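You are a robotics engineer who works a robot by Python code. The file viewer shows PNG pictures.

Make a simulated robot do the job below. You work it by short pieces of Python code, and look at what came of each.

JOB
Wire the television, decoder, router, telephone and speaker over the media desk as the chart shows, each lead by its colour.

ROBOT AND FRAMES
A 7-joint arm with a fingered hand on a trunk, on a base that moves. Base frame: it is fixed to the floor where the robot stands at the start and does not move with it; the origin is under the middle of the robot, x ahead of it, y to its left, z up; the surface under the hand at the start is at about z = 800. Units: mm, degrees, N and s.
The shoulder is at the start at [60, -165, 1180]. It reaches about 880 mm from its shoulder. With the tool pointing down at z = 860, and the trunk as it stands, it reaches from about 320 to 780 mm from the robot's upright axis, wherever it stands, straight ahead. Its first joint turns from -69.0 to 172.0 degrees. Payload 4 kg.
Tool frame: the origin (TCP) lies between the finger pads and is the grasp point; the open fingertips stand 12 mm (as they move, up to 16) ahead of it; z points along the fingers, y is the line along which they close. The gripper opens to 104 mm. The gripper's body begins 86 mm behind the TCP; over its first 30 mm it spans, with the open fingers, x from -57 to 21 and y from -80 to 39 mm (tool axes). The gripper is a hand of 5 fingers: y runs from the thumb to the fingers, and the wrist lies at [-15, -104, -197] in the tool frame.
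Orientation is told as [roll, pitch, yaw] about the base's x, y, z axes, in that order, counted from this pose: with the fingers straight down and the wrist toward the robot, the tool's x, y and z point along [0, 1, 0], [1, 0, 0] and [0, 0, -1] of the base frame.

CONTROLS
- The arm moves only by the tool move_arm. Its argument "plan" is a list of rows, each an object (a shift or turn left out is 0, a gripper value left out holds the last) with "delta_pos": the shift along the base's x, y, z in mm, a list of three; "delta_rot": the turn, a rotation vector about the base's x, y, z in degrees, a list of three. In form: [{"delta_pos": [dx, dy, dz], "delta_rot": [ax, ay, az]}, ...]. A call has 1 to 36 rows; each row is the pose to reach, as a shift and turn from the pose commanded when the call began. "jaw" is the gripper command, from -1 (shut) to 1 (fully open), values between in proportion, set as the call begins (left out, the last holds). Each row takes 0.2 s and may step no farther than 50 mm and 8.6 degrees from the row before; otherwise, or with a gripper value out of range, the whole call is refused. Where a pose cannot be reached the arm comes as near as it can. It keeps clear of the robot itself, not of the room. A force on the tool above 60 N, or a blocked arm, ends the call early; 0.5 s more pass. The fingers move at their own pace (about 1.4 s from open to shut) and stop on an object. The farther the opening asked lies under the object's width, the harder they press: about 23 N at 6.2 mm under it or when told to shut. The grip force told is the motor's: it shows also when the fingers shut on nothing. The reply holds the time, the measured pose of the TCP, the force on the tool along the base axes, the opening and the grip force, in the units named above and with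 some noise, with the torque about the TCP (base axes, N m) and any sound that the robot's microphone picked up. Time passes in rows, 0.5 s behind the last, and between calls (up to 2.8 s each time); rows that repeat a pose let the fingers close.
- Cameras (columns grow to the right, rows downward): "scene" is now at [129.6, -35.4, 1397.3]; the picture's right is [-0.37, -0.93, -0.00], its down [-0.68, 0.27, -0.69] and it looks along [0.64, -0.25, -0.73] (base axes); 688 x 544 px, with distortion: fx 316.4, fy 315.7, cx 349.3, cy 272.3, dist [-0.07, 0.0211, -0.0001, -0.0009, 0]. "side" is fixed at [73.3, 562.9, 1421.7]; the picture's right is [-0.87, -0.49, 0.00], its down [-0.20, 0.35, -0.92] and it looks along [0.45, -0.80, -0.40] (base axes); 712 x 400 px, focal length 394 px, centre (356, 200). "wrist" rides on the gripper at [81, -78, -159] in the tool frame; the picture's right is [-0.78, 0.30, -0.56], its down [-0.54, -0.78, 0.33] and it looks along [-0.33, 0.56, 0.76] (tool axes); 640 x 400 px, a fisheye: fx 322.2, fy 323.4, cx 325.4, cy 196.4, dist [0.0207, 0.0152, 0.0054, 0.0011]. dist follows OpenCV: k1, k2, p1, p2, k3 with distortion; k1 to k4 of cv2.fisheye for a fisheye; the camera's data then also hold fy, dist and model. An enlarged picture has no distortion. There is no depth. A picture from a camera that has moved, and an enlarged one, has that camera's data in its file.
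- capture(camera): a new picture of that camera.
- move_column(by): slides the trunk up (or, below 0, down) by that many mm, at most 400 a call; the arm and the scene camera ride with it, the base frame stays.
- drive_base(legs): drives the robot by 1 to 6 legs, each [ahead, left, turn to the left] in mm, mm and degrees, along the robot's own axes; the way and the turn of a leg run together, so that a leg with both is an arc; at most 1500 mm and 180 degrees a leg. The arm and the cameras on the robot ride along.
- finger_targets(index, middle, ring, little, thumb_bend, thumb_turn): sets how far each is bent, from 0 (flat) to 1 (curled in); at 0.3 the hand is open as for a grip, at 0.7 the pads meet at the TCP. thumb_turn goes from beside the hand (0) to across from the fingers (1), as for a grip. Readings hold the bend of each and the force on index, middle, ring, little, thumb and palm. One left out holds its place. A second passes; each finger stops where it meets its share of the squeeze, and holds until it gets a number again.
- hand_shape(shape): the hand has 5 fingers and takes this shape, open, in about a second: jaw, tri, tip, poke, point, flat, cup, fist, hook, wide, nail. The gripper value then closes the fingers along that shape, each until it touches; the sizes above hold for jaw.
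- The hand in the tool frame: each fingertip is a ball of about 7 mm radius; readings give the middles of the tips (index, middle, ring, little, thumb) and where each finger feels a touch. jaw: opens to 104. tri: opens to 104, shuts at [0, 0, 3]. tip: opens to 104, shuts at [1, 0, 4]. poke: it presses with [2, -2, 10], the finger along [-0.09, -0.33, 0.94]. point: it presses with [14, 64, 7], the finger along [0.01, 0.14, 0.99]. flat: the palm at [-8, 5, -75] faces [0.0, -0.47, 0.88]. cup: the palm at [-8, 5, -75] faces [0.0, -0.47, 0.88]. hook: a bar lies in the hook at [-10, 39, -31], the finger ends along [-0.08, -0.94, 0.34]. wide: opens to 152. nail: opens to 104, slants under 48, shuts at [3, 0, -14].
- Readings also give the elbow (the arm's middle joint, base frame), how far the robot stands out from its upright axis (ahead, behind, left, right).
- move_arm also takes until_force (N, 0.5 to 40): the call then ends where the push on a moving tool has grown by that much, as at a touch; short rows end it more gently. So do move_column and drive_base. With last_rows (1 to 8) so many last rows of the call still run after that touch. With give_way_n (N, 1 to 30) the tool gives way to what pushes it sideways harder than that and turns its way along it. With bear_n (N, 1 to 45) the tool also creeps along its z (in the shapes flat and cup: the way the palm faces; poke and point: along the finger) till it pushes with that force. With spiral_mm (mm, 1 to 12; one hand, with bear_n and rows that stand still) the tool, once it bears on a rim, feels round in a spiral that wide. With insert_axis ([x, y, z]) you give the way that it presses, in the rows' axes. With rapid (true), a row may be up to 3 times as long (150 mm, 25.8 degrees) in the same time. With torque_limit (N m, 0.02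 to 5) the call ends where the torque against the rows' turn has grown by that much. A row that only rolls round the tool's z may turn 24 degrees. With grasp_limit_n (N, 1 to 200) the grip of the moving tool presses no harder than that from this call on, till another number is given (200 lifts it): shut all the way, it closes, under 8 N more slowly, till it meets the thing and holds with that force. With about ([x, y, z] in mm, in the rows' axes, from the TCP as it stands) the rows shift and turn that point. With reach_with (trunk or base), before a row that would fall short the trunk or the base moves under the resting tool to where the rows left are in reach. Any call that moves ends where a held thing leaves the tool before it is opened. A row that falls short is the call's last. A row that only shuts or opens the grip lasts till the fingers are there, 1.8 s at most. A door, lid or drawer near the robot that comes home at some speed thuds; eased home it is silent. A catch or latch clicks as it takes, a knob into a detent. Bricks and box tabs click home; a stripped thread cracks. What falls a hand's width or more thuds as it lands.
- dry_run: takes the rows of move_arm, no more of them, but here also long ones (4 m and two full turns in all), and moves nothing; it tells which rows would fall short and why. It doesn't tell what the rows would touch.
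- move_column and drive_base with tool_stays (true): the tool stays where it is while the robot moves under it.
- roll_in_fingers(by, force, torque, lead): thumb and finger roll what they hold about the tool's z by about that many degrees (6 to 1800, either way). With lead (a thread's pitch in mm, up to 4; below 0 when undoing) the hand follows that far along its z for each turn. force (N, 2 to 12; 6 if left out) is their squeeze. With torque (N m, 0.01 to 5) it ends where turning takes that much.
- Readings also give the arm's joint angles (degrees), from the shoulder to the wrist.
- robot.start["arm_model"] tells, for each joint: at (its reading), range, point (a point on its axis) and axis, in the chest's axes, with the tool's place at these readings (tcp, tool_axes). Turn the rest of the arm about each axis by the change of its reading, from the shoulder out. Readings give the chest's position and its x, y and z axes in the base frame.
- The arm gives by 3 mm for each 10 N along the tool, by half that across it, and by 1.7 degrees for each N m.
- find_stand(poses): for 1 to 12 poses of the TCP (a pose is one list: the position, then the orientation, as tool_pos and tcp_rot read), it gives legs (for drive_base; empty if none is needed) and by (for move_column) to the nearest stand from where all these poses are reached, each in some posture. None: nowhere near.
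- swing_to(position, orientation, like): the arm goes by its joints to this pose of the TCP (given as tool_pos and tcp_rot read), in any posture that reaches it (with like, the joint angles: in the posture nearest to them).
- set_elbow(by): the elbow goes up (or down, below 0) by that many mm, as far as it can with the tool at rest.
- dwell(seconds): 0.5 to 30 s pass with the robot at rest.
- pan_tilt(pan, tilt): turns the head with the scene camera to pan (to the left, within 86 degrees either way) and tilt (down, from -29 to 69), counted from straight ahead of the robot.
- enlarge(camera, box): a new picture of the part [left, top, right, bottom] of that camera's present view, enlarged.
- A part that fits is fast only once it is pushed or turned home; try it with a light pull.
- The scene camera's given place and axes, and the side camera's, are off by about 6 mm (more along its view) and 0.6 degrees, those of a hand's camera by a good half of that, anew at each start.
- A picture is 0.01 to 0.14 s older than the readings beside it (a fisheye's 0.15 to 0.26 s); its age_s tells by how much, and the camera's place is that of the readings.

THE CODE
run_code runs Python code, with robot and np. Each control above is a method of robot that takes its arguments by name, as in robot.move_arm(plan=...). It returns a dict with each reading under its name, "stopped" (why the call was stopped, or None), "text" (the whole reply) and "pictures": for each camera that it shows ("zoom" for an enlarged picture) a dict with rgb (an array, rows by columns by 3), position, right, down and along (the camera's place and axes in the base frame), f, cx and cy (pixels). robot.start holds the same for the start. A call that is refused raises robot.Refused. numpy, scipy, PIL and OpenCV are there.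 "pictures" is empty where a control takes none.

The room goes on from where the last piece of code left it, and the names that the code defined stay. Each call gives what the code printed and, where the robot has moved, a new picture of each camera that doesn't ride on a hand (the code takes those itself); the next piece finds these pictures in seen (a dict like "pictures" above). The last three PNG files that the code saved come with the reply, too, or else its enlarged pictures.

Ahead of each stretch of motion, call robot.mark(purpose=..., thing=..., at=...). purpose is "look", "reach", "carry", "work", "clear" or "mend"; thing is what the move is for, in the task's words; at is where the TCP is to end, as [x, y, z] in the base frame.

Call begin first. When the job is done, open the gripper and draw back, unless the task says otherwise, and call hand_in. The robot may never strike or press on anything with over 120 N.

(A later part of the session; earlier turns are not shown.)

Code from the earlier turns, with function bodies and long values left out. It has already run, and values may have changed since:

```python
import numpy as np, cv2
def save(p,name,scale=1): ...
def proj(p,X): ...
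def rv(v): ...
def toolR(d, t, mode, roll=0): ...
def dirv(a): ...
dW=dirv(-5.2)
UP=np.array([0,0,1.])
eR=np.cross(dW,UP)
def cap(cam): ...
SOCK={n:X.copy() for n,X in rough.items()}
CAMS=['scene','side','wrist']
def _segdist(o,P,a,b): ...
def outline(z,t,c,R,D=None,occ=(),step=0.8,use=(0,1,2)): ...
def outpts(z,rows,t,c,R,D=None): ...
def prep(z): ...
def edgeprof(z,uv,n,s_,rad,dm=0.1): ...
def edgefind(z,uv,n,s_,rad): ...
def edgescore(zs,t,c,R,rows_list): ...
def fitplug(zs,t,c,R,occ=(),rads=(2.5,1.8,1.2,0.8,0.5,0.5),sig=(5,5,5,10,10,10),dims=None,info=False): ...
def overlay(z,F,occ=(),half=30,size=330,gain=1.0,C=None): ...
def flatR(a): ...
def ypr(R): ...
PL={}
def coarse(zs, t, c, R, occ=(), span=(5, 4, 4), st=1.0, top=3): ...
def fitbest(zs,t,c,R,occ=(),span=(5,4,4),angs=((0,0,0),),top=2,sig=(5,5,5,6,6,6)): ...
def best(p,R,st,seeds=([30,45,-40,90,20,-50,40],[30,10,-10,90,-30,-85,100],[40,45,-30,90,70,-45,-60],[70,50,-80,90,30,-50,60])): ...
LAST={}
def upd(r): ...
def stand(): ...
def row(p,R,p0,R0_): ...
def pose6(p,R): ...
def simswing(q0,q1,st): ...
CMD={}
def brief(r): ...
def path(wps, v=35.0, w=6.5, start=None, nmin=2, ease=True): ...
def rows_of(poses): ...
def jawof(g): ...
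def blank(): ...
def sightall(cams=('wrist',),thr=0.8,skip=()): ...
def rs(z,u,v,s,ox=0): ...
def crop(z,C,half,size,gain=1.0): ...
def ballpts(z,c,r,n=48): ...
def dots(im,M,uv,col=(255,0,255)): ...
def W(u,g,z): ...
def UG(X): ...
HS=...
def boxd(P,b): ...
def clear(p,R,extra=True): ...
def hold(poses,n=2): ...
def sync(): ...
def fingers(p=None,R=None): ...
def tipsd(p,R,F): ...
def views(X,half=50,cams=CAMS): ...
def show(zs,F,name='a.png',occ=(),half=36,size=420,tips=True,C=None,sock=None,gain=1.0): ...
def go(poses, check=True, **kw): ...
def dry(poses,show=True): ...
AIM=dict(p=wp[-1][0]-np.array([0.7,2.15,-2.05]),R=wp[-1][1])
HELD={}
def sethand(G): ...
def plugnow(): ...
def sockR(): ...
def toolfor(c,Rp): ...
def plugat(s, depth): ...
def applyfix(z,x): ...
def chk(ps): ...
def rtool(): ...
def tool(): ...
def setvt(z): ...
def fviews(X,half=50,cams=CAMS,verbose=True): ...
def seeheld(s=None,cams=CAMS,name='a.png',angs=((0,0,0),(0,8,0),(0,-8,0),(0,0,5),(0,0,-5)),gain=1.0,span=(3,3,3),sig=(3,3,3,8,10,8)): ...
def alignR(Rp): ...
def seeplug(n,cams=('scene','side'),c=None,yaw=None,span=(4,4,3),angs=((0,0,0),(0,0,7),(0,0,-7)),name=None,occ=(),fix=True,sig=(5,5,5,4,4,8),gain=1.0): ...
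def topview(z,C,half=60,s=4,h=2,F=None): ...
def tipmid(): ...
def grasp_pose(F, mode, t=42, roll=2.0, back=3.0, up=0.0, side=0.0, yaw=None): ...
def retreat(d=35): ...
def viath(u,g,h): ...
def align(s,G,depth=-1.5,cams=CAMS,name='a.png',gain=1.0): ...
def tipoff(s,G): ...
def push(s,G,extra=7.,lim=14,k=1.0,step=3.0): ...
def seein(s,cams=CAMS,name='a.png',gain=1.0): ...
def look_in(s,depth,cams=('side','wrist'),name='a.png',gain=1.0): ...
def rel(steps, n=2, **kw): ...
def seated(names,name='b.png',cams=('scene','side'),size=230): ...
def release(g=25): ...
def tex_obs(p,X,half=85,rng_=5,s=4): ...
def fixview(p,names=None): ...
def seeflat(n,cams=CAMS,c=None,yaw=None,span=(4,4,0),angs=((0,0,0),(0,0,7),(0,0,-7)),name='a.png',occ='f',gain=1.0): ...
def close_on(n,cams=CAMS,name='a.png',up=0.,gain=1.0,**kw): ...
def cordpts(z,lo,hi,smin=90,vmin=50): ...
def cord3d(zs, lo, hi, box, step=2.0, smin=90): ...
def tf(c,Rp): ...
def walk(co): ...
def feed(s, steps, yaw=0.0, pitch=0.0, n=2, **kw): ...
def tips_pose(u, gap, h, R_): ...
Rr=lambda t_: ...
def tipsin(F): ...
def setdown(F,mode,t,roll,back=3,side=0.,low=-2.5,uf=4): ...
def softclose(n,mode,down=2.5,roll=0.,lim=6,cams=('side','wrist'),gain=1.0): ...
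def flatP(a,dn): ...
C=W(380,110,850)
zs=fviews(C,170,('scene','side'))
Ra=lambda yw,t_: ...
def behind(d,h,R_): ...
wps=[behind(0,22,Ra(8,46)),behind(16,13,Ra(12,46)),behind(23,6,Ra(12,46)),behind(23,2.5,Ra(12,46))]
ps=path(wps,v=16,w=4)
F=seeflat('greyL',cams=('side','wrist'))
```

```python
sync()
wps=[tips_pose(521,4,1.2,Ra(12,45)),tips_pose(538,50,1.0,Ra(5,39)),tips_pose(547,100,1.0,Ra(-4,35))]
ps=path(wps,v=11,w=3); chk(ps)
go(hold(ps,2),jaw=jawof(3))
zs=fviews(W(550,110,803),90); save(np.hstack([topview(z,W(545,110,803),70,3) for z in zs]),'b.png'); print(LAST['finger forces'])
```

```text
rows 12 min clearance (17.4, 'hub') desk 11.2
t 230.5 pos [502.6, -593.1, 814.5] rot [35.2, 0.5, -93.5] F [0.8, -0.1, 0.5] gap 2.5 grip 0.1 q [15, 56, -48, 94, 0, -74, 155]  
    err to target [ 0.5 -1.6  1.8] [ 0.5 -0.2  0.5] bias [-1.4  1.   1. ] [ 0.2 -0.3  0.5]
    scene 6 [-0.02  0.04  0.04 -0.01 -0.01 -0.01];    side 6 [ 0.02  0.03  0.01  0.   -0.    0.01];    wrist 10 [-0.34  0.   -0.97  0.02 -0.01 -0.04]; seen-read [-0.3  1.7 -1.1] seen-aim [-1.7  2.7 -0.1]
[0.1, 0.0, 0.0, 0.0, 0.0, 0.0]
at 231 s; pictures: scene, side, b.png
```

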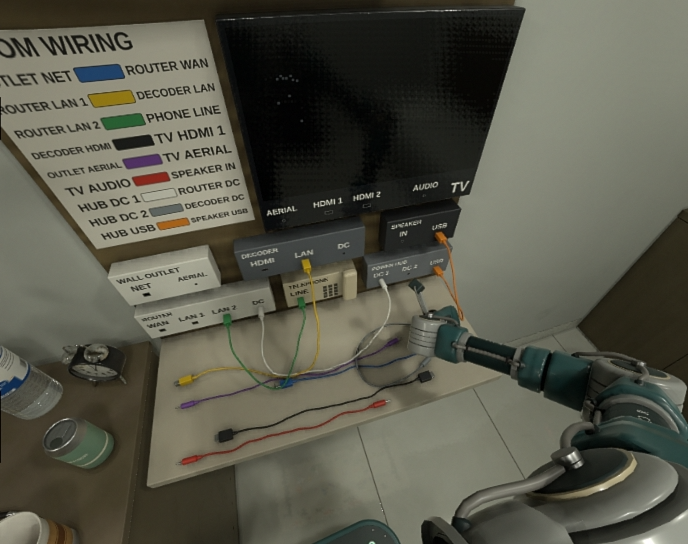

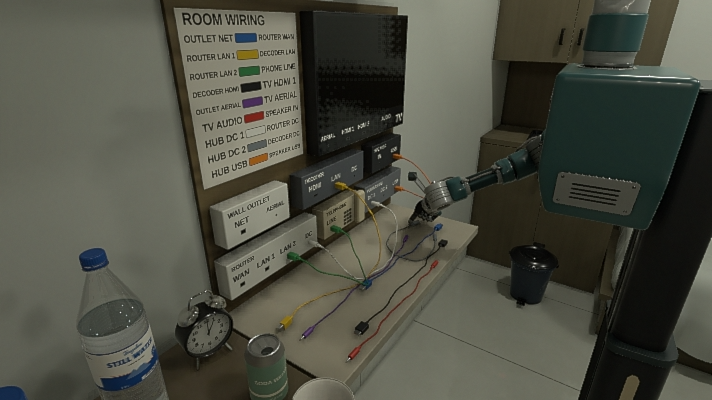

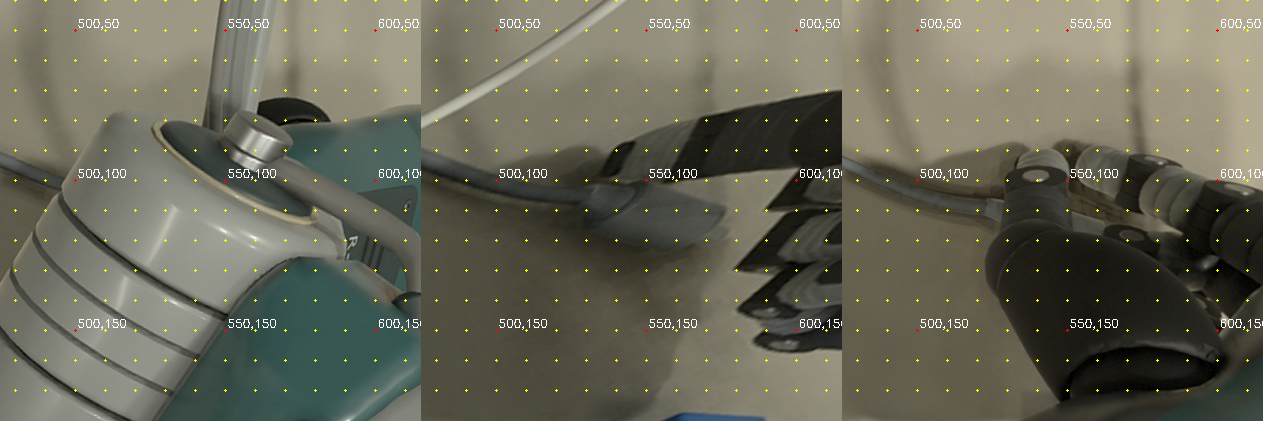

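```python
F=seeflat('greyL',cams=('side','wrist'),c=W(545,116,806),yaw=-103,span=(8,6,0),angs=((0,0,0),(0,0,8),(0,0,-8)))
CMD.update(AIM)
gp=grasp_pose(F,'B',t=52,roll=-5,back=3); hv=grasp_pose(F,'B',t=52,roll=-5,back=5,up=14)
wps=[(AIM['p']+UP*16+dW*5,AIM['R']),(W(538,118,855),toolR(dirv(10),20,'A')),(W(530,128,865),toolR(dirv(-130),20,'B')),(hv[0]-hv[1][:,2]*22-dW*4,toolR(dirv(ypr(F['R'])[0]),47,'B',4)),hv]
ps=path(wps); chk(ps); print(clear(*gp))
robot.mark(purpose='reach',thing='grey lead, raked-out plug',at=gp[0].round().tolist())
go(hold(ps,2),jaw=jawof(22))
F=seeflat('greyL',cams=('side','wrist'),span=(8,10,0),angs=((0,0,0),(0,0,8),(0,0,-8)))
```

```text
side 6 [ 0.02  0.03  0.01  0.   -0.    0.01];    wrist 10 [-0.34  0.01 -0.97  0.02 -0.01 -0.04]; seen-read [-0.3  1.7 -1.1] seen-aim [-1.7  2.7 -0.1]
greyL u,gap,z [543.9 115.9 806.1] ypr [-112.8   -0.3   -0. ] desk 799.6 [0.67, 0.75] sd [0.22 0.12 0.1  0.01 0.52 0.56]
   tips in plug frame [array([ 6.5, 20.8,  4.5]), array([-10. ,  13.1,   4.8])] clear (80.5, 'plugHUSB', 15.1)
rows 20 min clearance (25.1, 'plugDC1') desk 22.7
(37.1, 'plugDC1', 8.7)
t 235.1 pos [492.9, -578.9, 826.8] rot [-51.9, -4.7, -22.6] F [0.5, 0.0, -0.2] gap 19.7 grip 0.0 q [40, 46, -77, 84, -2, -94, 62]  
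    err to target [0.6 0.8 0.4] [0.2 0.2 0.2] bias [0.6 0.8 0.4] [0.2 0.2 0.2]
    side 6 [ 0.02  0.03  0.01  0.   -0.    0.01];    wrist 13 [ 0.13 -0.7  -1.96 -0.02  0.24  0.04]; seen-read [0.3 0.5 1.1] seen-aim [0.9 1.3 1.5]
greyL u,gap,z [548.4 110.3 806.1] ypr [-115.6    0.     0. ] desk 799.6 [0.84] sd [0.54 0.26 0.11 0.01 0.36 0.55]
   tips in plug frame [array([-8.8, 11.4, 21.8]), array([ -7.7, -24.9,  19.9])] clear (28.8, 'plugDC1', 24.1)
at 235 s; pictures: scene, side, a.png
```

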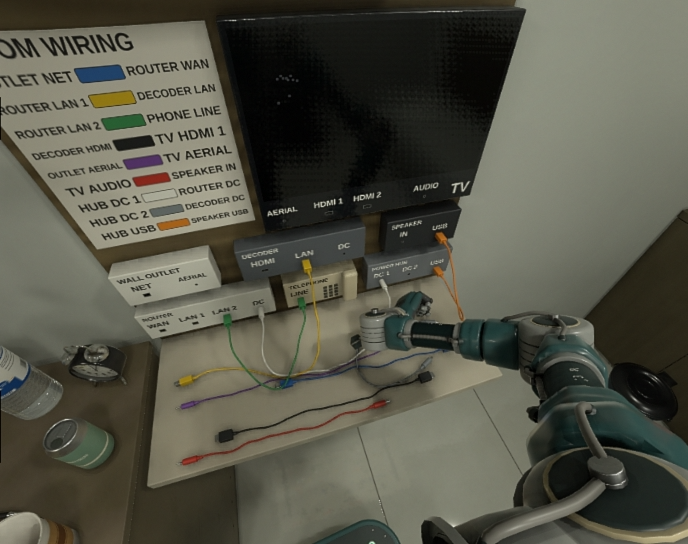

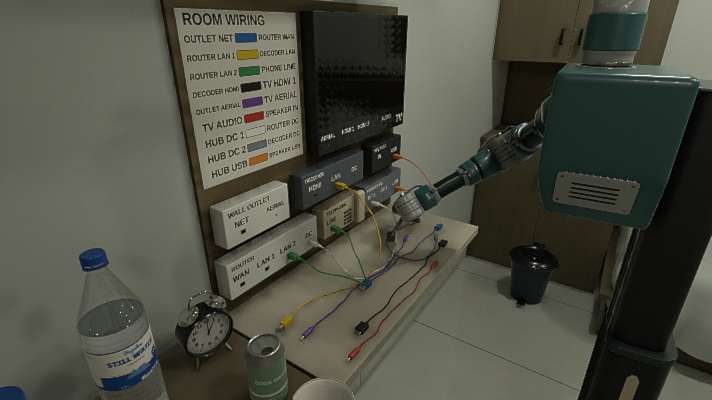

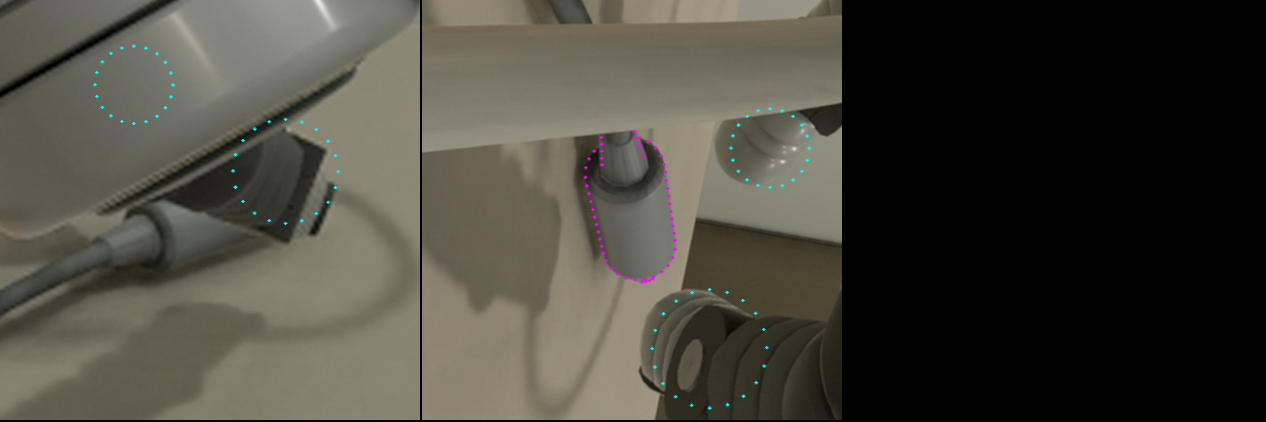

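```python
C=W(440,120,860); zs=fviews(C,140,('scene','side'))
w=cap('wrist')
save(np.hstack([cv2.resize(z['rgb'],(640,640)) for z in zs]+[np.pad(w['rgb'],((120,120),(0,0),(0,0)))]),'b.png')
p_,R_=tool(); print([UG(p_+R_@h[:3]).round() for h in HS[[6,7,8,23,24,25,26,27,28]]])
```

```text
scene 6 [ 0.01  0.03  0.11 -0.01 -0.01 -0.01];    side 6 [ 0.02  0.03  0.01  0.   -0.    0.01]; seen-read [0.3 0.5 1.1] seen-aim [0.9 1.3 1.5]
[array([469.,  74., 873.]), array([453.,  90., 881.]), array([433., 112., 895.]), array([424., 142., 917.]), array([393., 160., 934.]), array([361., 177., 951.]), array([344., 135., 854.]), array([327., 140., 857.]), array([356., 144., 882.])]
at 235 s; pictures: b.png
```

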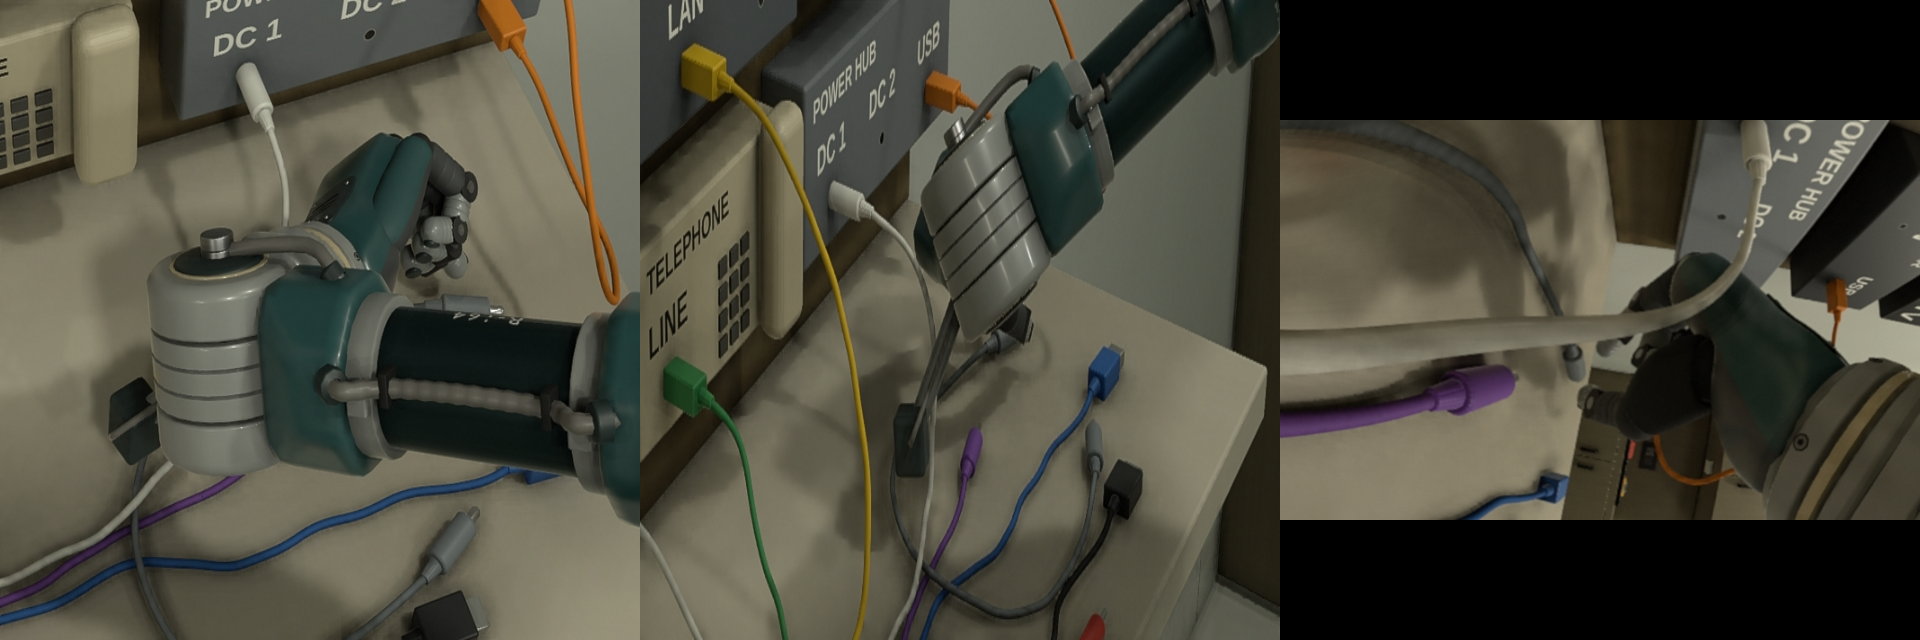

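```python
F=seeflat('greyL',cams=('scene','wrist'),span=(8,4,0),angs=((0,0,0),(0,0,4),(0,0,-4)),name='c.png')
if abs(UG(F['c'])[0]-548)<6:
    setdown(F,'B',51,-4.5,back=3)
    zs=fviews(F['c'],50,('wrist',)); tipsin(F)
```

```text
scene 6 [ 0.01  0.03  0.11 -0.01 -0.01 -0.01];    wrist 13 [ 0.13 -0.7  -1.96 -0.02  0.24  0.04]; seen-read [0.3 0.5 1.1] seen-aim [0.9 1.3 1.5]
greyL u,gap,z [548.5 110.3 806.1] ypr [-115.5   -0.     0. ] desk 799.6 [0.83] sd [0.53 0.28 0.11 0.01 0.36 0.53]
   tips in plug frame [array([-8.9, 11.4, 21.8]), array([ -7.7, -24.9,  19.9])] clear (28.8, 'plugDC1', 24.1)
t 237.9 pos [496.8, -585.3, 810.8] rot [-50.6, -4.4, -25.7] F [0.0, 0.0, 3.0] gap 18.3 grip 0.0 q [40, 44, -76, 79, 0, -92, 62] STOP stopped in row 11: the force on the tool changed by as much as was asked; the commanded pose now lies on the row's line, as far along as the tool got
    err to target [-0.2  1.5  1. ] [ 0.4 -0.1 -0.1] bias [0. 0. 0.] [0. 0. 0.]
[0.1, 0.0, 0.1, 0.0, 3.5, 0.1]
    wrist 14 [-0.25  0.06 -1.81  0.09  0.06 -0.02]; seen-read [0.2 0.2 0.7] seen-aim [0.2 0.2 0.7]
tips in plug frame [array([-3.7, 17.6,  5.2]), array([ -4.2, -18.6,   3.1])] forces [0.1, 0.0, 0.1, 0.0, 3.5, 0.1] F [0.0, 0.0, 3.0] [0.19, -0.04, 0.01] touch-centre [None, array([ 6.3, -3.1, -9. ])]
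at 238 s; pictures: scene, side, c.png
```

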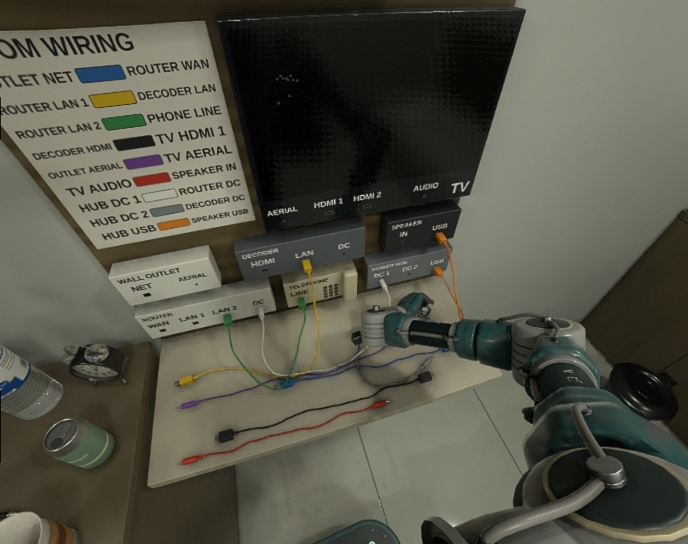

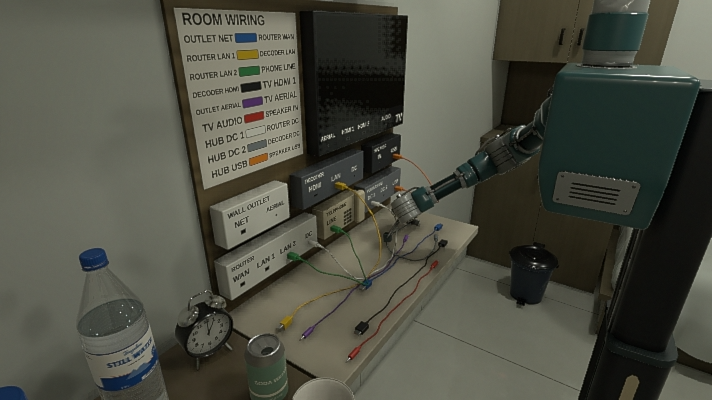

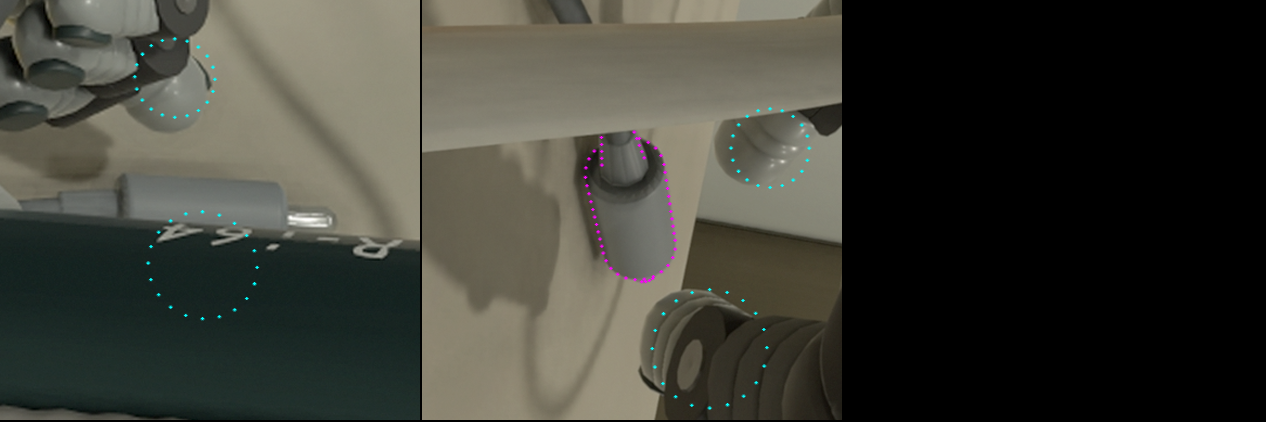

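```python
G=softclose('greyL','B',down=2.0,roll=0.,cams=('scene','wrist')); print(HELD['c'].round(2))
```

```text
t 239.4 pos [497.8, -585.8, 810.3] rot [-50.6, -4.6, -25.8] F [-0.1, -0.2, 3.6] gap 5.9 grip 5.3 q [39, 44, -76, 79, 0, -92, 63]  
    err to target [ 1.  -0.5  1.5] [-0.1 -0.2 -0.1] bias [ 1.  -0.5  1.5] [-0.1 -0.2 -0.1]
    scene 6 [ 0.    0.03  0.09 -0.01 -0.01 -0.01];    wrist 15 [ 0.08  1.03 -1.4   0.07  0.02  0.05]; seen-read [-0.9  0.3  0.7] seen-aim [ 0.1 -0.2  2.2]
greyL u,gap,z [548.  110.6 806. ] ypr [-115.1    0.3   -0. ] desk 799.5 [0.72] sd [1.04 0.48 0.18 0.01 0.86 2.28]
tips in plug frame [array([-3.5, 10.3,  2.7]), array([ -2.7, -12.2,   3.5])] forces [10.5, 0.1, 0.0, 0.1, 7.4, 0.0] F [-0.1, -0.2, 3.6] [-0.48, 0.41, 3.19] touch-centre [array([ 1.3, -2.2, -3.3]), array([ 1.3,  4.5, -1.4])]
[-0.14 -0.94  8.  ]
at 239 s; pictures: scene, side, a.png
```

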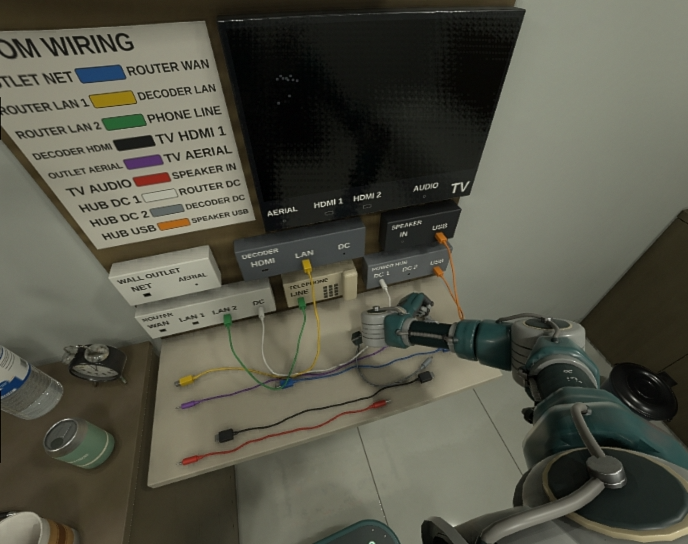

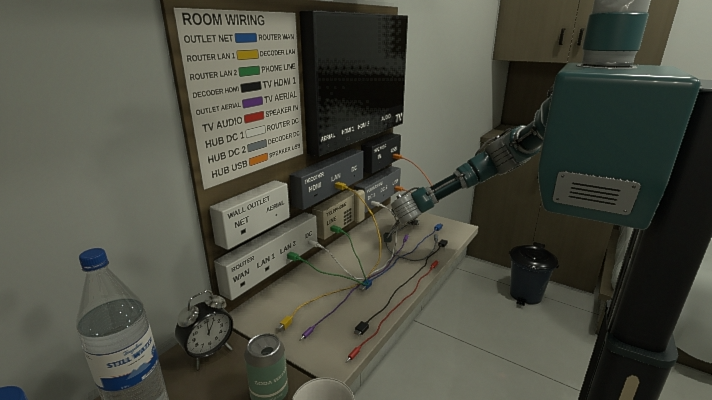

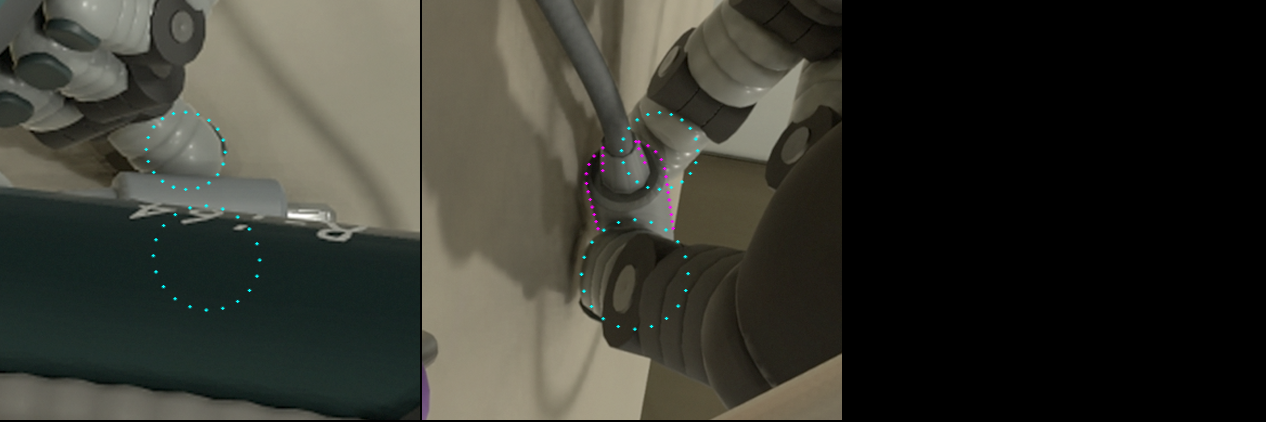

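```python
code='''
def rollin(G,mode,ang,down=0.5,n='greyL',cams=('scene','wrist'),**kw):
    # roll about the index tip so that the thumb goes down
    CMD.update(AIM); p_,R_=tool(); FT=np.array(LAST['fingertips']); ax=G['R'][:,0]*(1 if mode=='B' else -1)
    piv=AIM['p']+R_@FT[0]; Q=rv(ax*ang); tg=(piv+Q@(AIM['p']-piv)-UP*down,Q@AIM['R']); print(clear(*tg))
    go(hold(path([tg],v=3,w=2.5),2),**kw)
    G=seeplug(n,cams,G['c'],None,(3,3,0),((0,0,0),(0,0,4),(0,0,-4)),'a.png','f',sig=(1.5,3,0.2,1,1,4)); tipsin(G); sethand(G); print(HELD['c'].round(2)); return G
'''
open('lib25.py','a').write(code); exec(code)
G=rollin(G,'B',3.0,down=1.3)
```

```text
(37.0, 'plugDC1', 2.2)
t 240.3 pos [497.0, -586.4, 808.7] rot [-50.6, -7.4, -26.0] F [-1.1, -0.8, 8.2] gap 5.6 grip 6.4 q [39, 44, -76, 79, -3, -93, 65]  
    err to target [ 0.3 -1.1  1.7] [-0.   0.  -0.3] bias [ 0.3 -1.1  1.7] [-0.   0.  -0.3]
    scene 6 [ 0.02  0.03  0.09 -0.   -0.01 -0.01];    wrist 16 [ 1.27  0.52 -1.5   0.08  0.15  0.06]; seen-read [-0.5  1.8  1.7] seen-aim [-0.2  0.6  3.4]
greyL u,gap,z [547.9 111.  806. ] ypr [-115.6    1.    -0. ] desk 799.5 [0.73] sd [0.91 0.51 0.16 0.01 0.77 2.19]
tips in plug frame [array([-3.6, 10.6,  1.7]), array([ -2.4, -12.4,   3.7])] forces [10.4, 0.0, 0.0, 0.0, 10.4, 0.0] F [-1.1, -0.8, 8.2] [-0.73, -0.6, 7.06] touch-centre [array([ 0.9, -1.7, -2.6]), array([ 1.1,  2.2, -4. ])]
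[-1.01 -0.75  8.07]
at 240 s; pictures: scene, side, a.png
```

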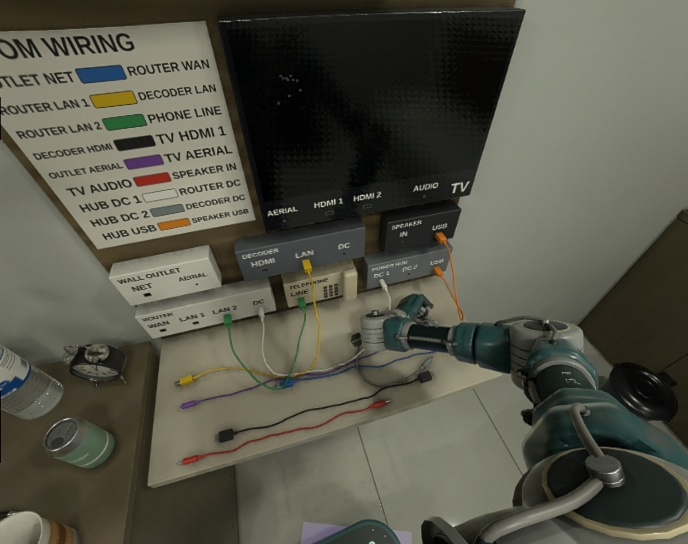

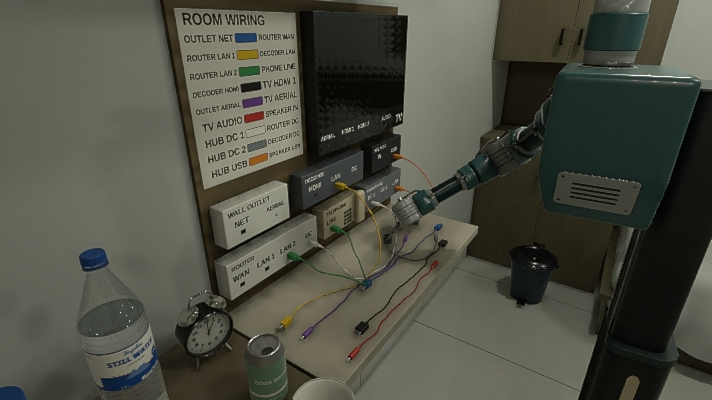

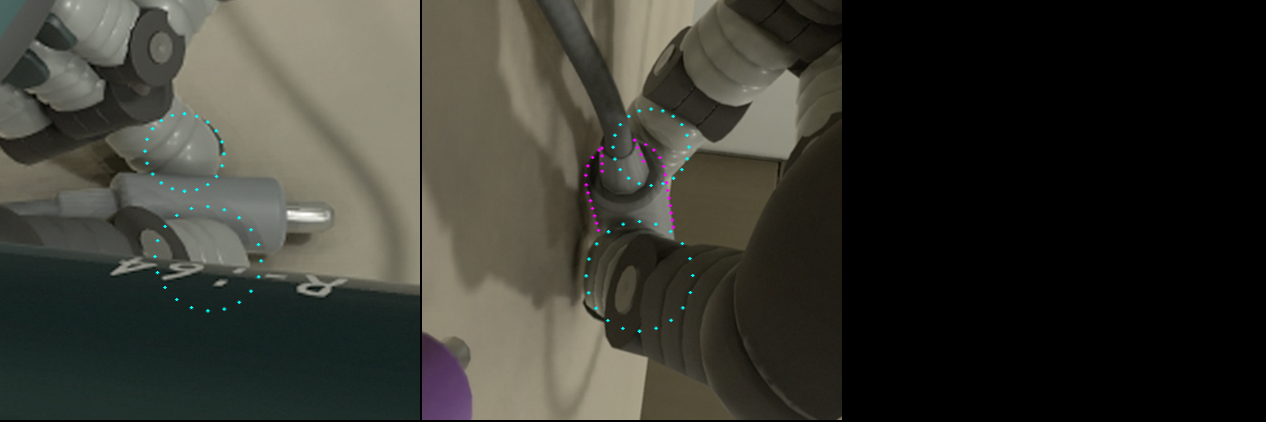

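```python
CMD.update(AIM); s='DC2'
robot.mark(purpose='carry',thing='grey lead, plug to hub DC 2',at=(SOCK['DC2']-dW*38).round().tolist())
p_,R_=AIM['p'],AIM['R']; Q=rv(UP*5)
go([(p_,R_),(p_+UP*3,R_),(p_+UP*9,Q@R_),(p_+UP*13,Q@R_),(p_+UP*13,Q@R_),(p_+UP*13,Q@R_)],grasp_limit_n=13)
G=seeheld(cams=CAMS,span=(2,2,2),sig=(1.5,2,2,3,3,4),angs=((0,0,0),)); tipsin(G); sethand(G)
def offs():
    d=HELD['c']-np.array([0.3,0,3.9]); a=HELD['R'][:,0]; e=d-a*(d@a); e[1]=0
    print('axis beyond nominal pinch %.2f'%(np.linalg.norm(e)*np.sign(e[2])),'along %.1f'%(d@a),'tip distance %.1f'%np.linalg.norm(np.subtract(LAST['fingertips'][0],LAST['fingertips'][4])))
offs()
```

```text
t 241.6 pos [497.5, -586.0, 818.6] rot [-50.5, -7.5, -20.6] F [0.1, 0.3, -0.1] gap 3.8 grip 6.0 q [38, 47, -77, 85, -5, -91, 64]  
    err to target [ 0.8 -0.7 -1.4] [ 0.  -0.1  0.1] bias [ 0.8 -0.7 -1.4] [ 0.  -0.1  0.1]
    scene 6 [ 0.01  0.05  0.1  -0.01 -0.01 -0.01];    side 6 [ 0.02  0.03  0.01  0.   -0.    0.01];    wrist 13 [ 0.9   0.92 -1.38 -0.01  0.17 -0.01]; seen-read [-1.1  1.3  2. ] seen-aim [-0.3  0.6  0.7]
plug [546.4 109.5 813.8] moved in hand [-2.   0.5 -2.4] [-0.   3.2 -1.6] q [0.0, 0.84] sd [1.24 0.81 0.33 0.01 1.17 3.3 ]
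tips in plug frame [array([-2.8, 10.4,  3.3]), array([ -2.7, -13.5,   3. ])] forces [6.5, 0.0, 0.1, 0.0, 6.5, 0.0] F [0.1, 0.3, -0.1] [0.17, 0.24, 0.17] touch-centre [array([-0.3, -5.7, -0.9]), array([ 1.3,  4.9, -1.1])]
axis beyond nominal pinch 4.00 along 2.3 tip distance 23.9
at 242 s; pictures: scene, side, a.png
```

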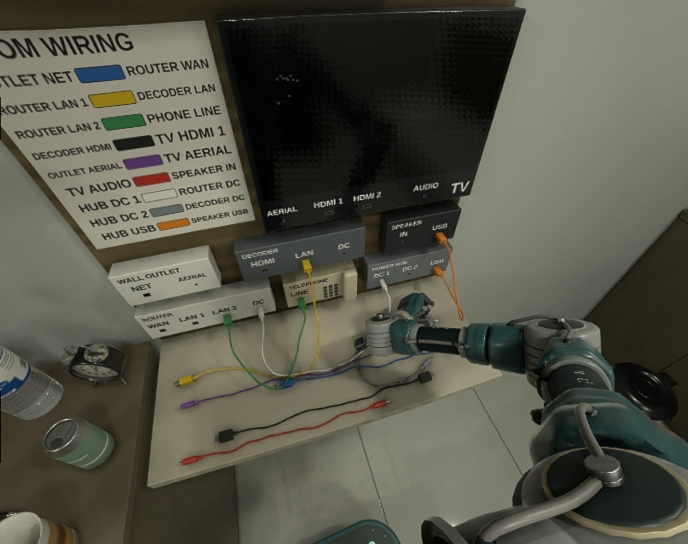

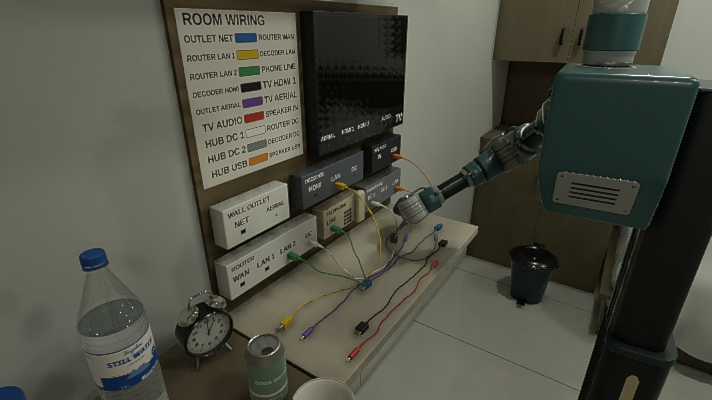

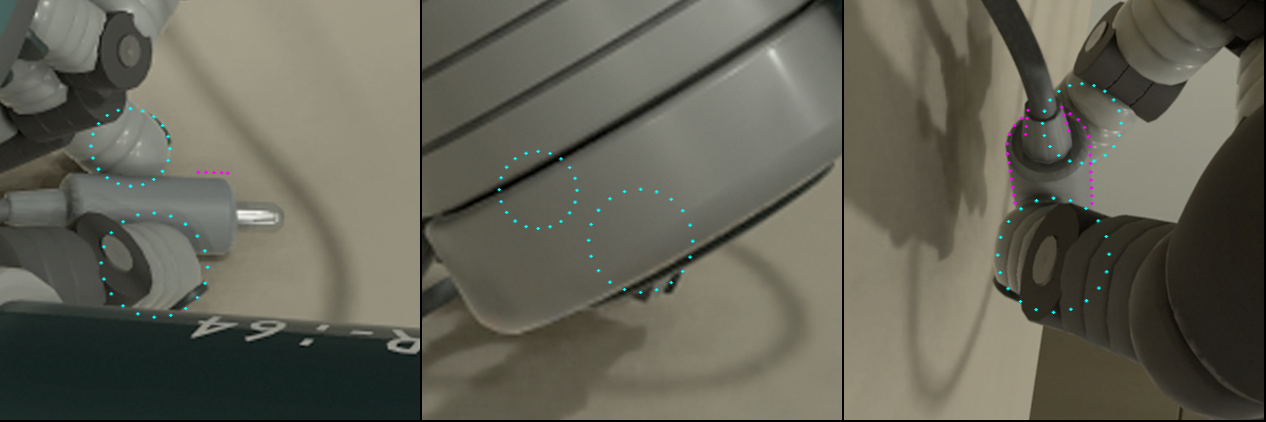

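```python
HELD['c']=np.array([-0.3,-1.0,8.6]); HELD['R']=AIM['R'].T@flatP(-110.3,0)
c,Rp=plugnow(); CMD.update(AIM)
def flatPR(a,dn,rl): return flatR(a)@rv([0,dn,0])@rv([rl,0,0])
Rend=flatPR(-4.75,0,-30)
wp=[toolfor(W(535,112,840),flatPR(-90,0,-4)),toolfor(W(522,95,872),flatPR(-55,0,-14)),toolfor(W(520,62,888),flatPR(-20,0,-26)),toolfor(plugat(s,-10),Rend)]
ps=path(wp,v=30,w=7.5); chk(ps); print(clear(*toolfor(plugat(s,9),Rend)))
go(hold(ps,2),grasp_limit_n=18); G=seeheld(s); tipsin(G); sethand(G); offs()
```

```text
rows 17 min clearance (29.1, 'plugDC1') desk 20.3
(21.5, 'hub', 80.2)
t 245.5 pos [566.8, -569.8, 894.2] rot [-50.7, 22.4, 84.8] F [-0.3, 0.6, -0.4] gap 5.2 grip 8.2 q [97, 67, -144, 89, 37, 5, -33]  
    err to target [ 0.1 -2.3  0.4] [ 0.2  0.1 -0.1] bias [ 0.1 -2.3  0.4] [ 0.2  0.1 -0.1]
    scene 5 [-0.09  0.04  0.12 -0.01 -0.03 -0.02];    side 6 [ 0.02  0.03  0.01  0.   -0.    0.01];    wrist 20 [ 2.84 -0.69 -0.83  0.07  0.02 -0.02]; seen-read [-0.1  3.3  1. ] seen-aim [-0.   1.   1.4]
plug [521.2  35.6 890.8] moved in hand [-2.5 -0.6 -0.3] [-0.  -0.1  2.5] q [0.8, 0.81] sd [0.15 0.12 0.13 0.01 0.5  0.6 ]
tip to socket (right, gap, up) [-1.32 12.65  0.84] yaw,pitch,roll [  2.4  -1.5 -29.6]
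tips in plug frame [array([-1.4, 10.7,  3.6]), array([ -1.3, -11.7,   3.9])] forces [8.4, 0.0, 0.0, 0.0, 7.7, 0.0] F [-0.3, 0.6, -0.4] [0.41, 0.2, 0.02] touch-centre [array([-0.5, -5.4, -1. ]), array([-0.3,  5.1, -2. ])]
axis beyond nominal pinch 2.71 along 1.5 tip distance 22.4
at 246 s; pictures: scene, side, a.png
```

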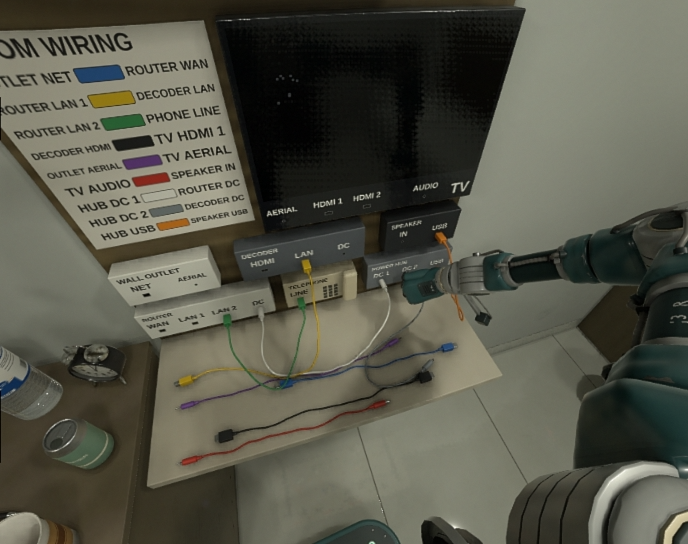

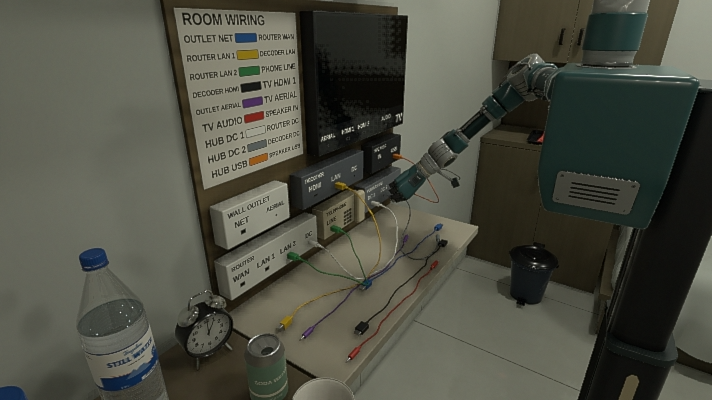

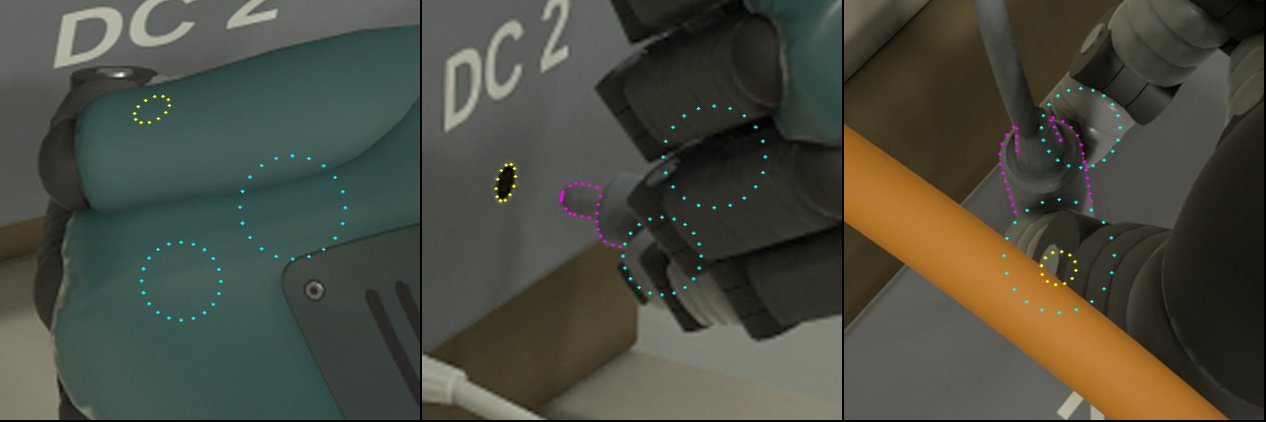

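```python
robot.mark(purpose='work',thing='grey lead, plug into hub DC 2',at=(AIM['p']+dW*22+eR*2).round().tolist())
st=[(3.5,1.6,-0.4),(8,1.8,-0.4),(11.5,1.8,-0.4),(14.5,1.8,-0.4),(17.5,1.8,-0.3),(20.5,1.8,-0.2),(23,1.8,-0.1),(25.5,1.8,0)]
r=feed(s,st,yaw=-2.4,pitch=1.2,n=2,grasp_limit_n=22)
look_in(s,7); print(LAST['touch'])
```

```text
t 247.6 pos [586.4, -569.3, 893.2] rot [-51.8, 22.4, 82.0] F [-11.5, 2.7, 0.5] gap 3.9 grip 22.6 q [92, 65, -137, 86, 38, 3, -33]  
    err to target [-5.8  0.4  0.3] [ 0.2  0.2 -0. ] bias [-5.8  0.4  0.3] [ 0.2  0.2 -0. ]
F(in,right,up) [-11.2  -1.3   0.6] [23.1, 0.1, 0.1, 0.0, 22.5, 0.1] [2.2, 8.0, 4.2] [-0.8, -12.5, 2.8]
    side 5 [ 0.02  0.02  0.01  0.   -0.    0.01];    wrist 21 [ 1.17 -1.03  0.1   0.13  0.1   0.03]; seen-read [-0.6  1.5  0. ] seen-aim [-6.4  1.9  0.3]
tip [-0.2 -3.5  0.4] ypr [ 0.4  3.7 -0. ] [0.67, 0.89] pinch [1.  1.  3.3]
[[1.2, 4.8, 4.0], None, None, None, [0.8, -8.5, 3.7]]
at 248 s; pictures: scene, side, a.png
```

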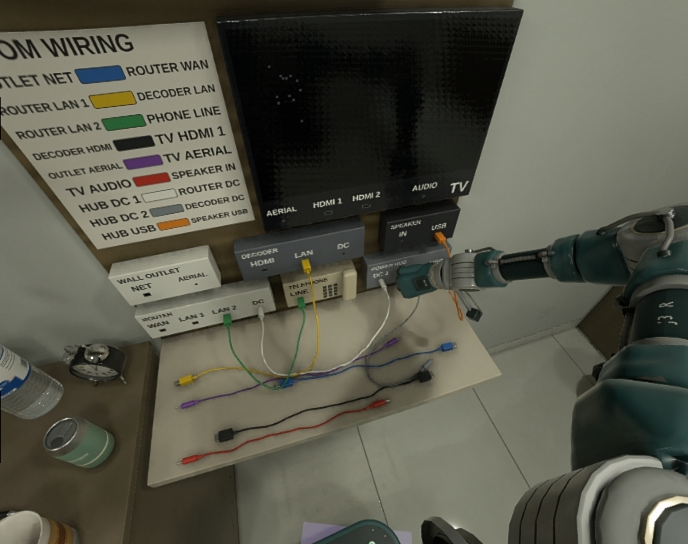

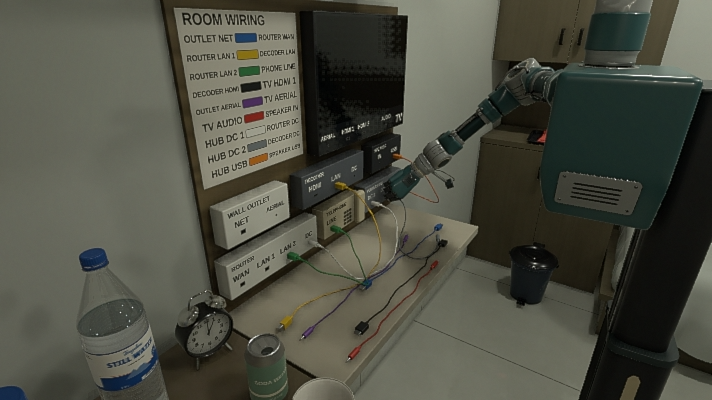

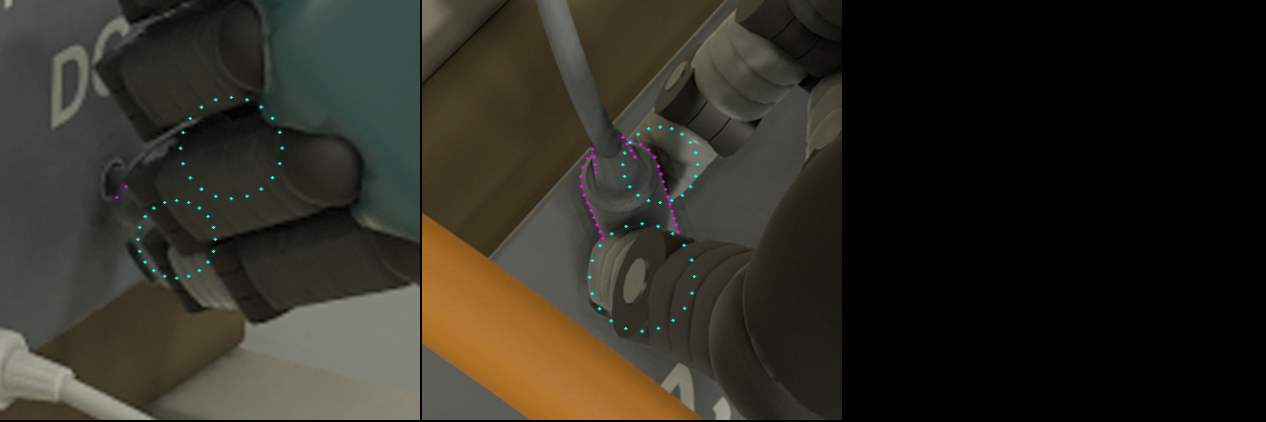

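```python
zs=fviews(SOCK[s]-dW*10,22,('side','scene'))
ims=[]
for z in zs[:1]:
    k=800/z['rgb'].shape[0]; im=cv2.resize((255*(np.clip(z['rgb']/255.*1.8,0,1))**0.7).astype(np.uint8),None,fx=k,fy=k,interpolation=cv2.INTER_CUBIC)
    for d in range(0,10):
        for sg in (1,-1):
            q=np.ravel(proj(z,SOCK[s]-dW*d+UP*sg*6.5))*k; cv2.circle(im,(int(q[0]),int(q[1])),2,(255,255,0) if d%5 else (255,0,0),-1)
    ims.append(im)
save(np.hstack(ims),'b.png')
```

```text
side 5 [ 0.02  0.02  0.01  0.   -0.    0.01];    scene 5 [-0.02  0.05  0.08 -0.01 -0.01 -0.02]; seen-read [-0.6  1.5  0. ] seen-aim [-6.4  1.9  0.3]
at 248 s; pictures: b.png
```

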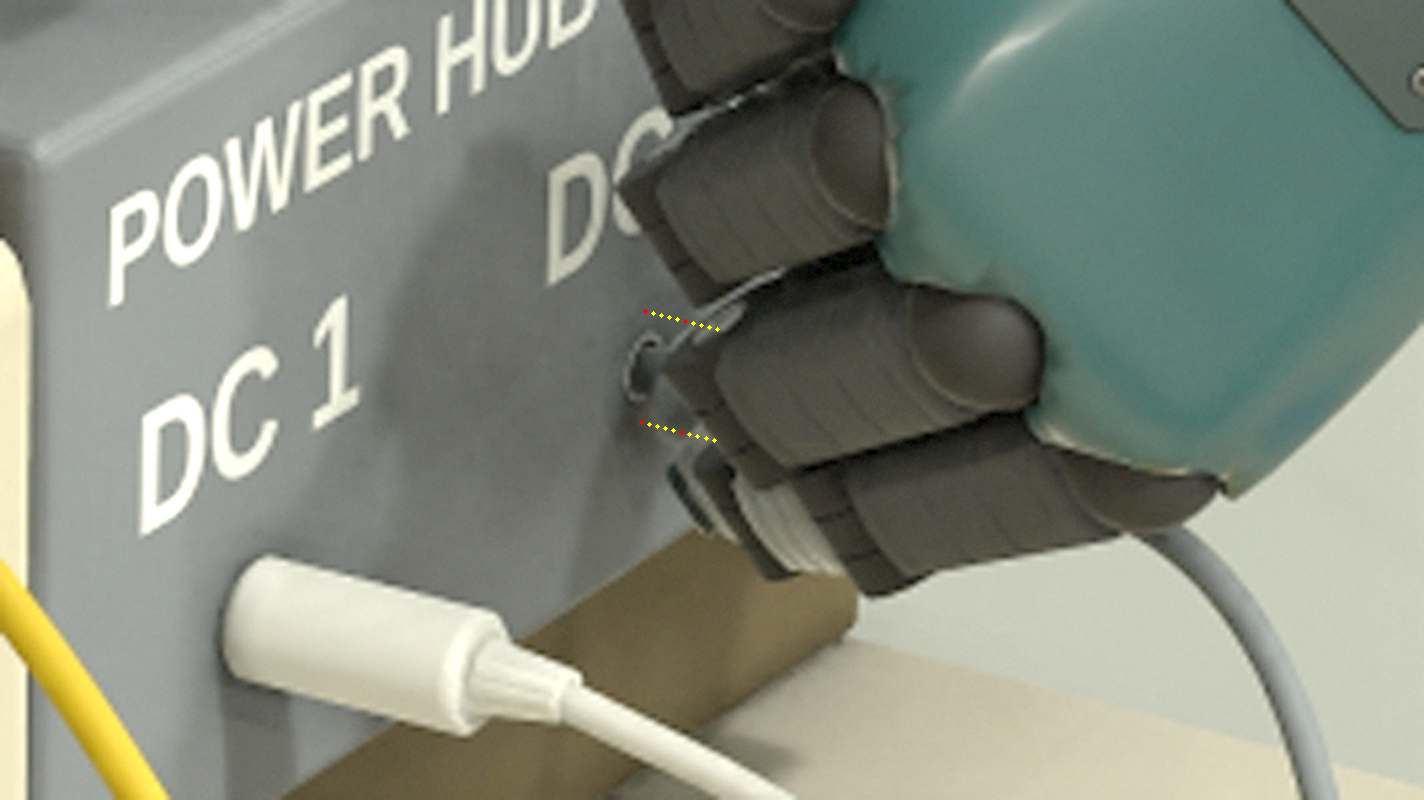

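```python
r=feed(s,[(-2.5,0,0),(-2.5,0,0),(0.5,0,0.2),(3,0,0.3),(4.5,0,0.3)],pitch=-4.5,yaw=-0.5,n=2)
look_in(s,8); print(LAST['touch'])
```

```text
t 249.1 pos [590.6, -569.6, 895.0] rot [-47.0, 22.7, 83.4] F [-11.6, 1.7, 2.7] gap 4.0 grip 22.3 q [99, 60, -148, 84, 18, 5, -5]  
    heard snap
    err to target [-6.5  0.4  0.2] [0.1 0.2 0. ] bias [-6.5  0.4  0.2] [0.1 0.2 0. ]
F(in,right,up) [-12.   -0.5   1.8] [22.6, 0.1, 0.1, 0.0, 23.0, 0.0] [2.2, 8.0, 4.2] [0.4, -11.3, 2.1]
    side 5 [ 0.01  0.02  0.01  0.   -0.    0.01];    wrist 44 [ 1.18 -0.59 -0.37  0.01  0.06  0.1 ]; seen-read [0.4 1.7 0. ] seen-aim [-6.1  2.1  0.2]
tip [ 0.2 -7.1  1. ] ypr [-0.3 -0.1 -0. ] [0.92] pinch [1.5 1.9 2.4]
[[1.8, 5.1, 4.3], None, None, None, [1.6, -8.4, 4.3]]
at 249 s; pictures: scene, side, a.png
```

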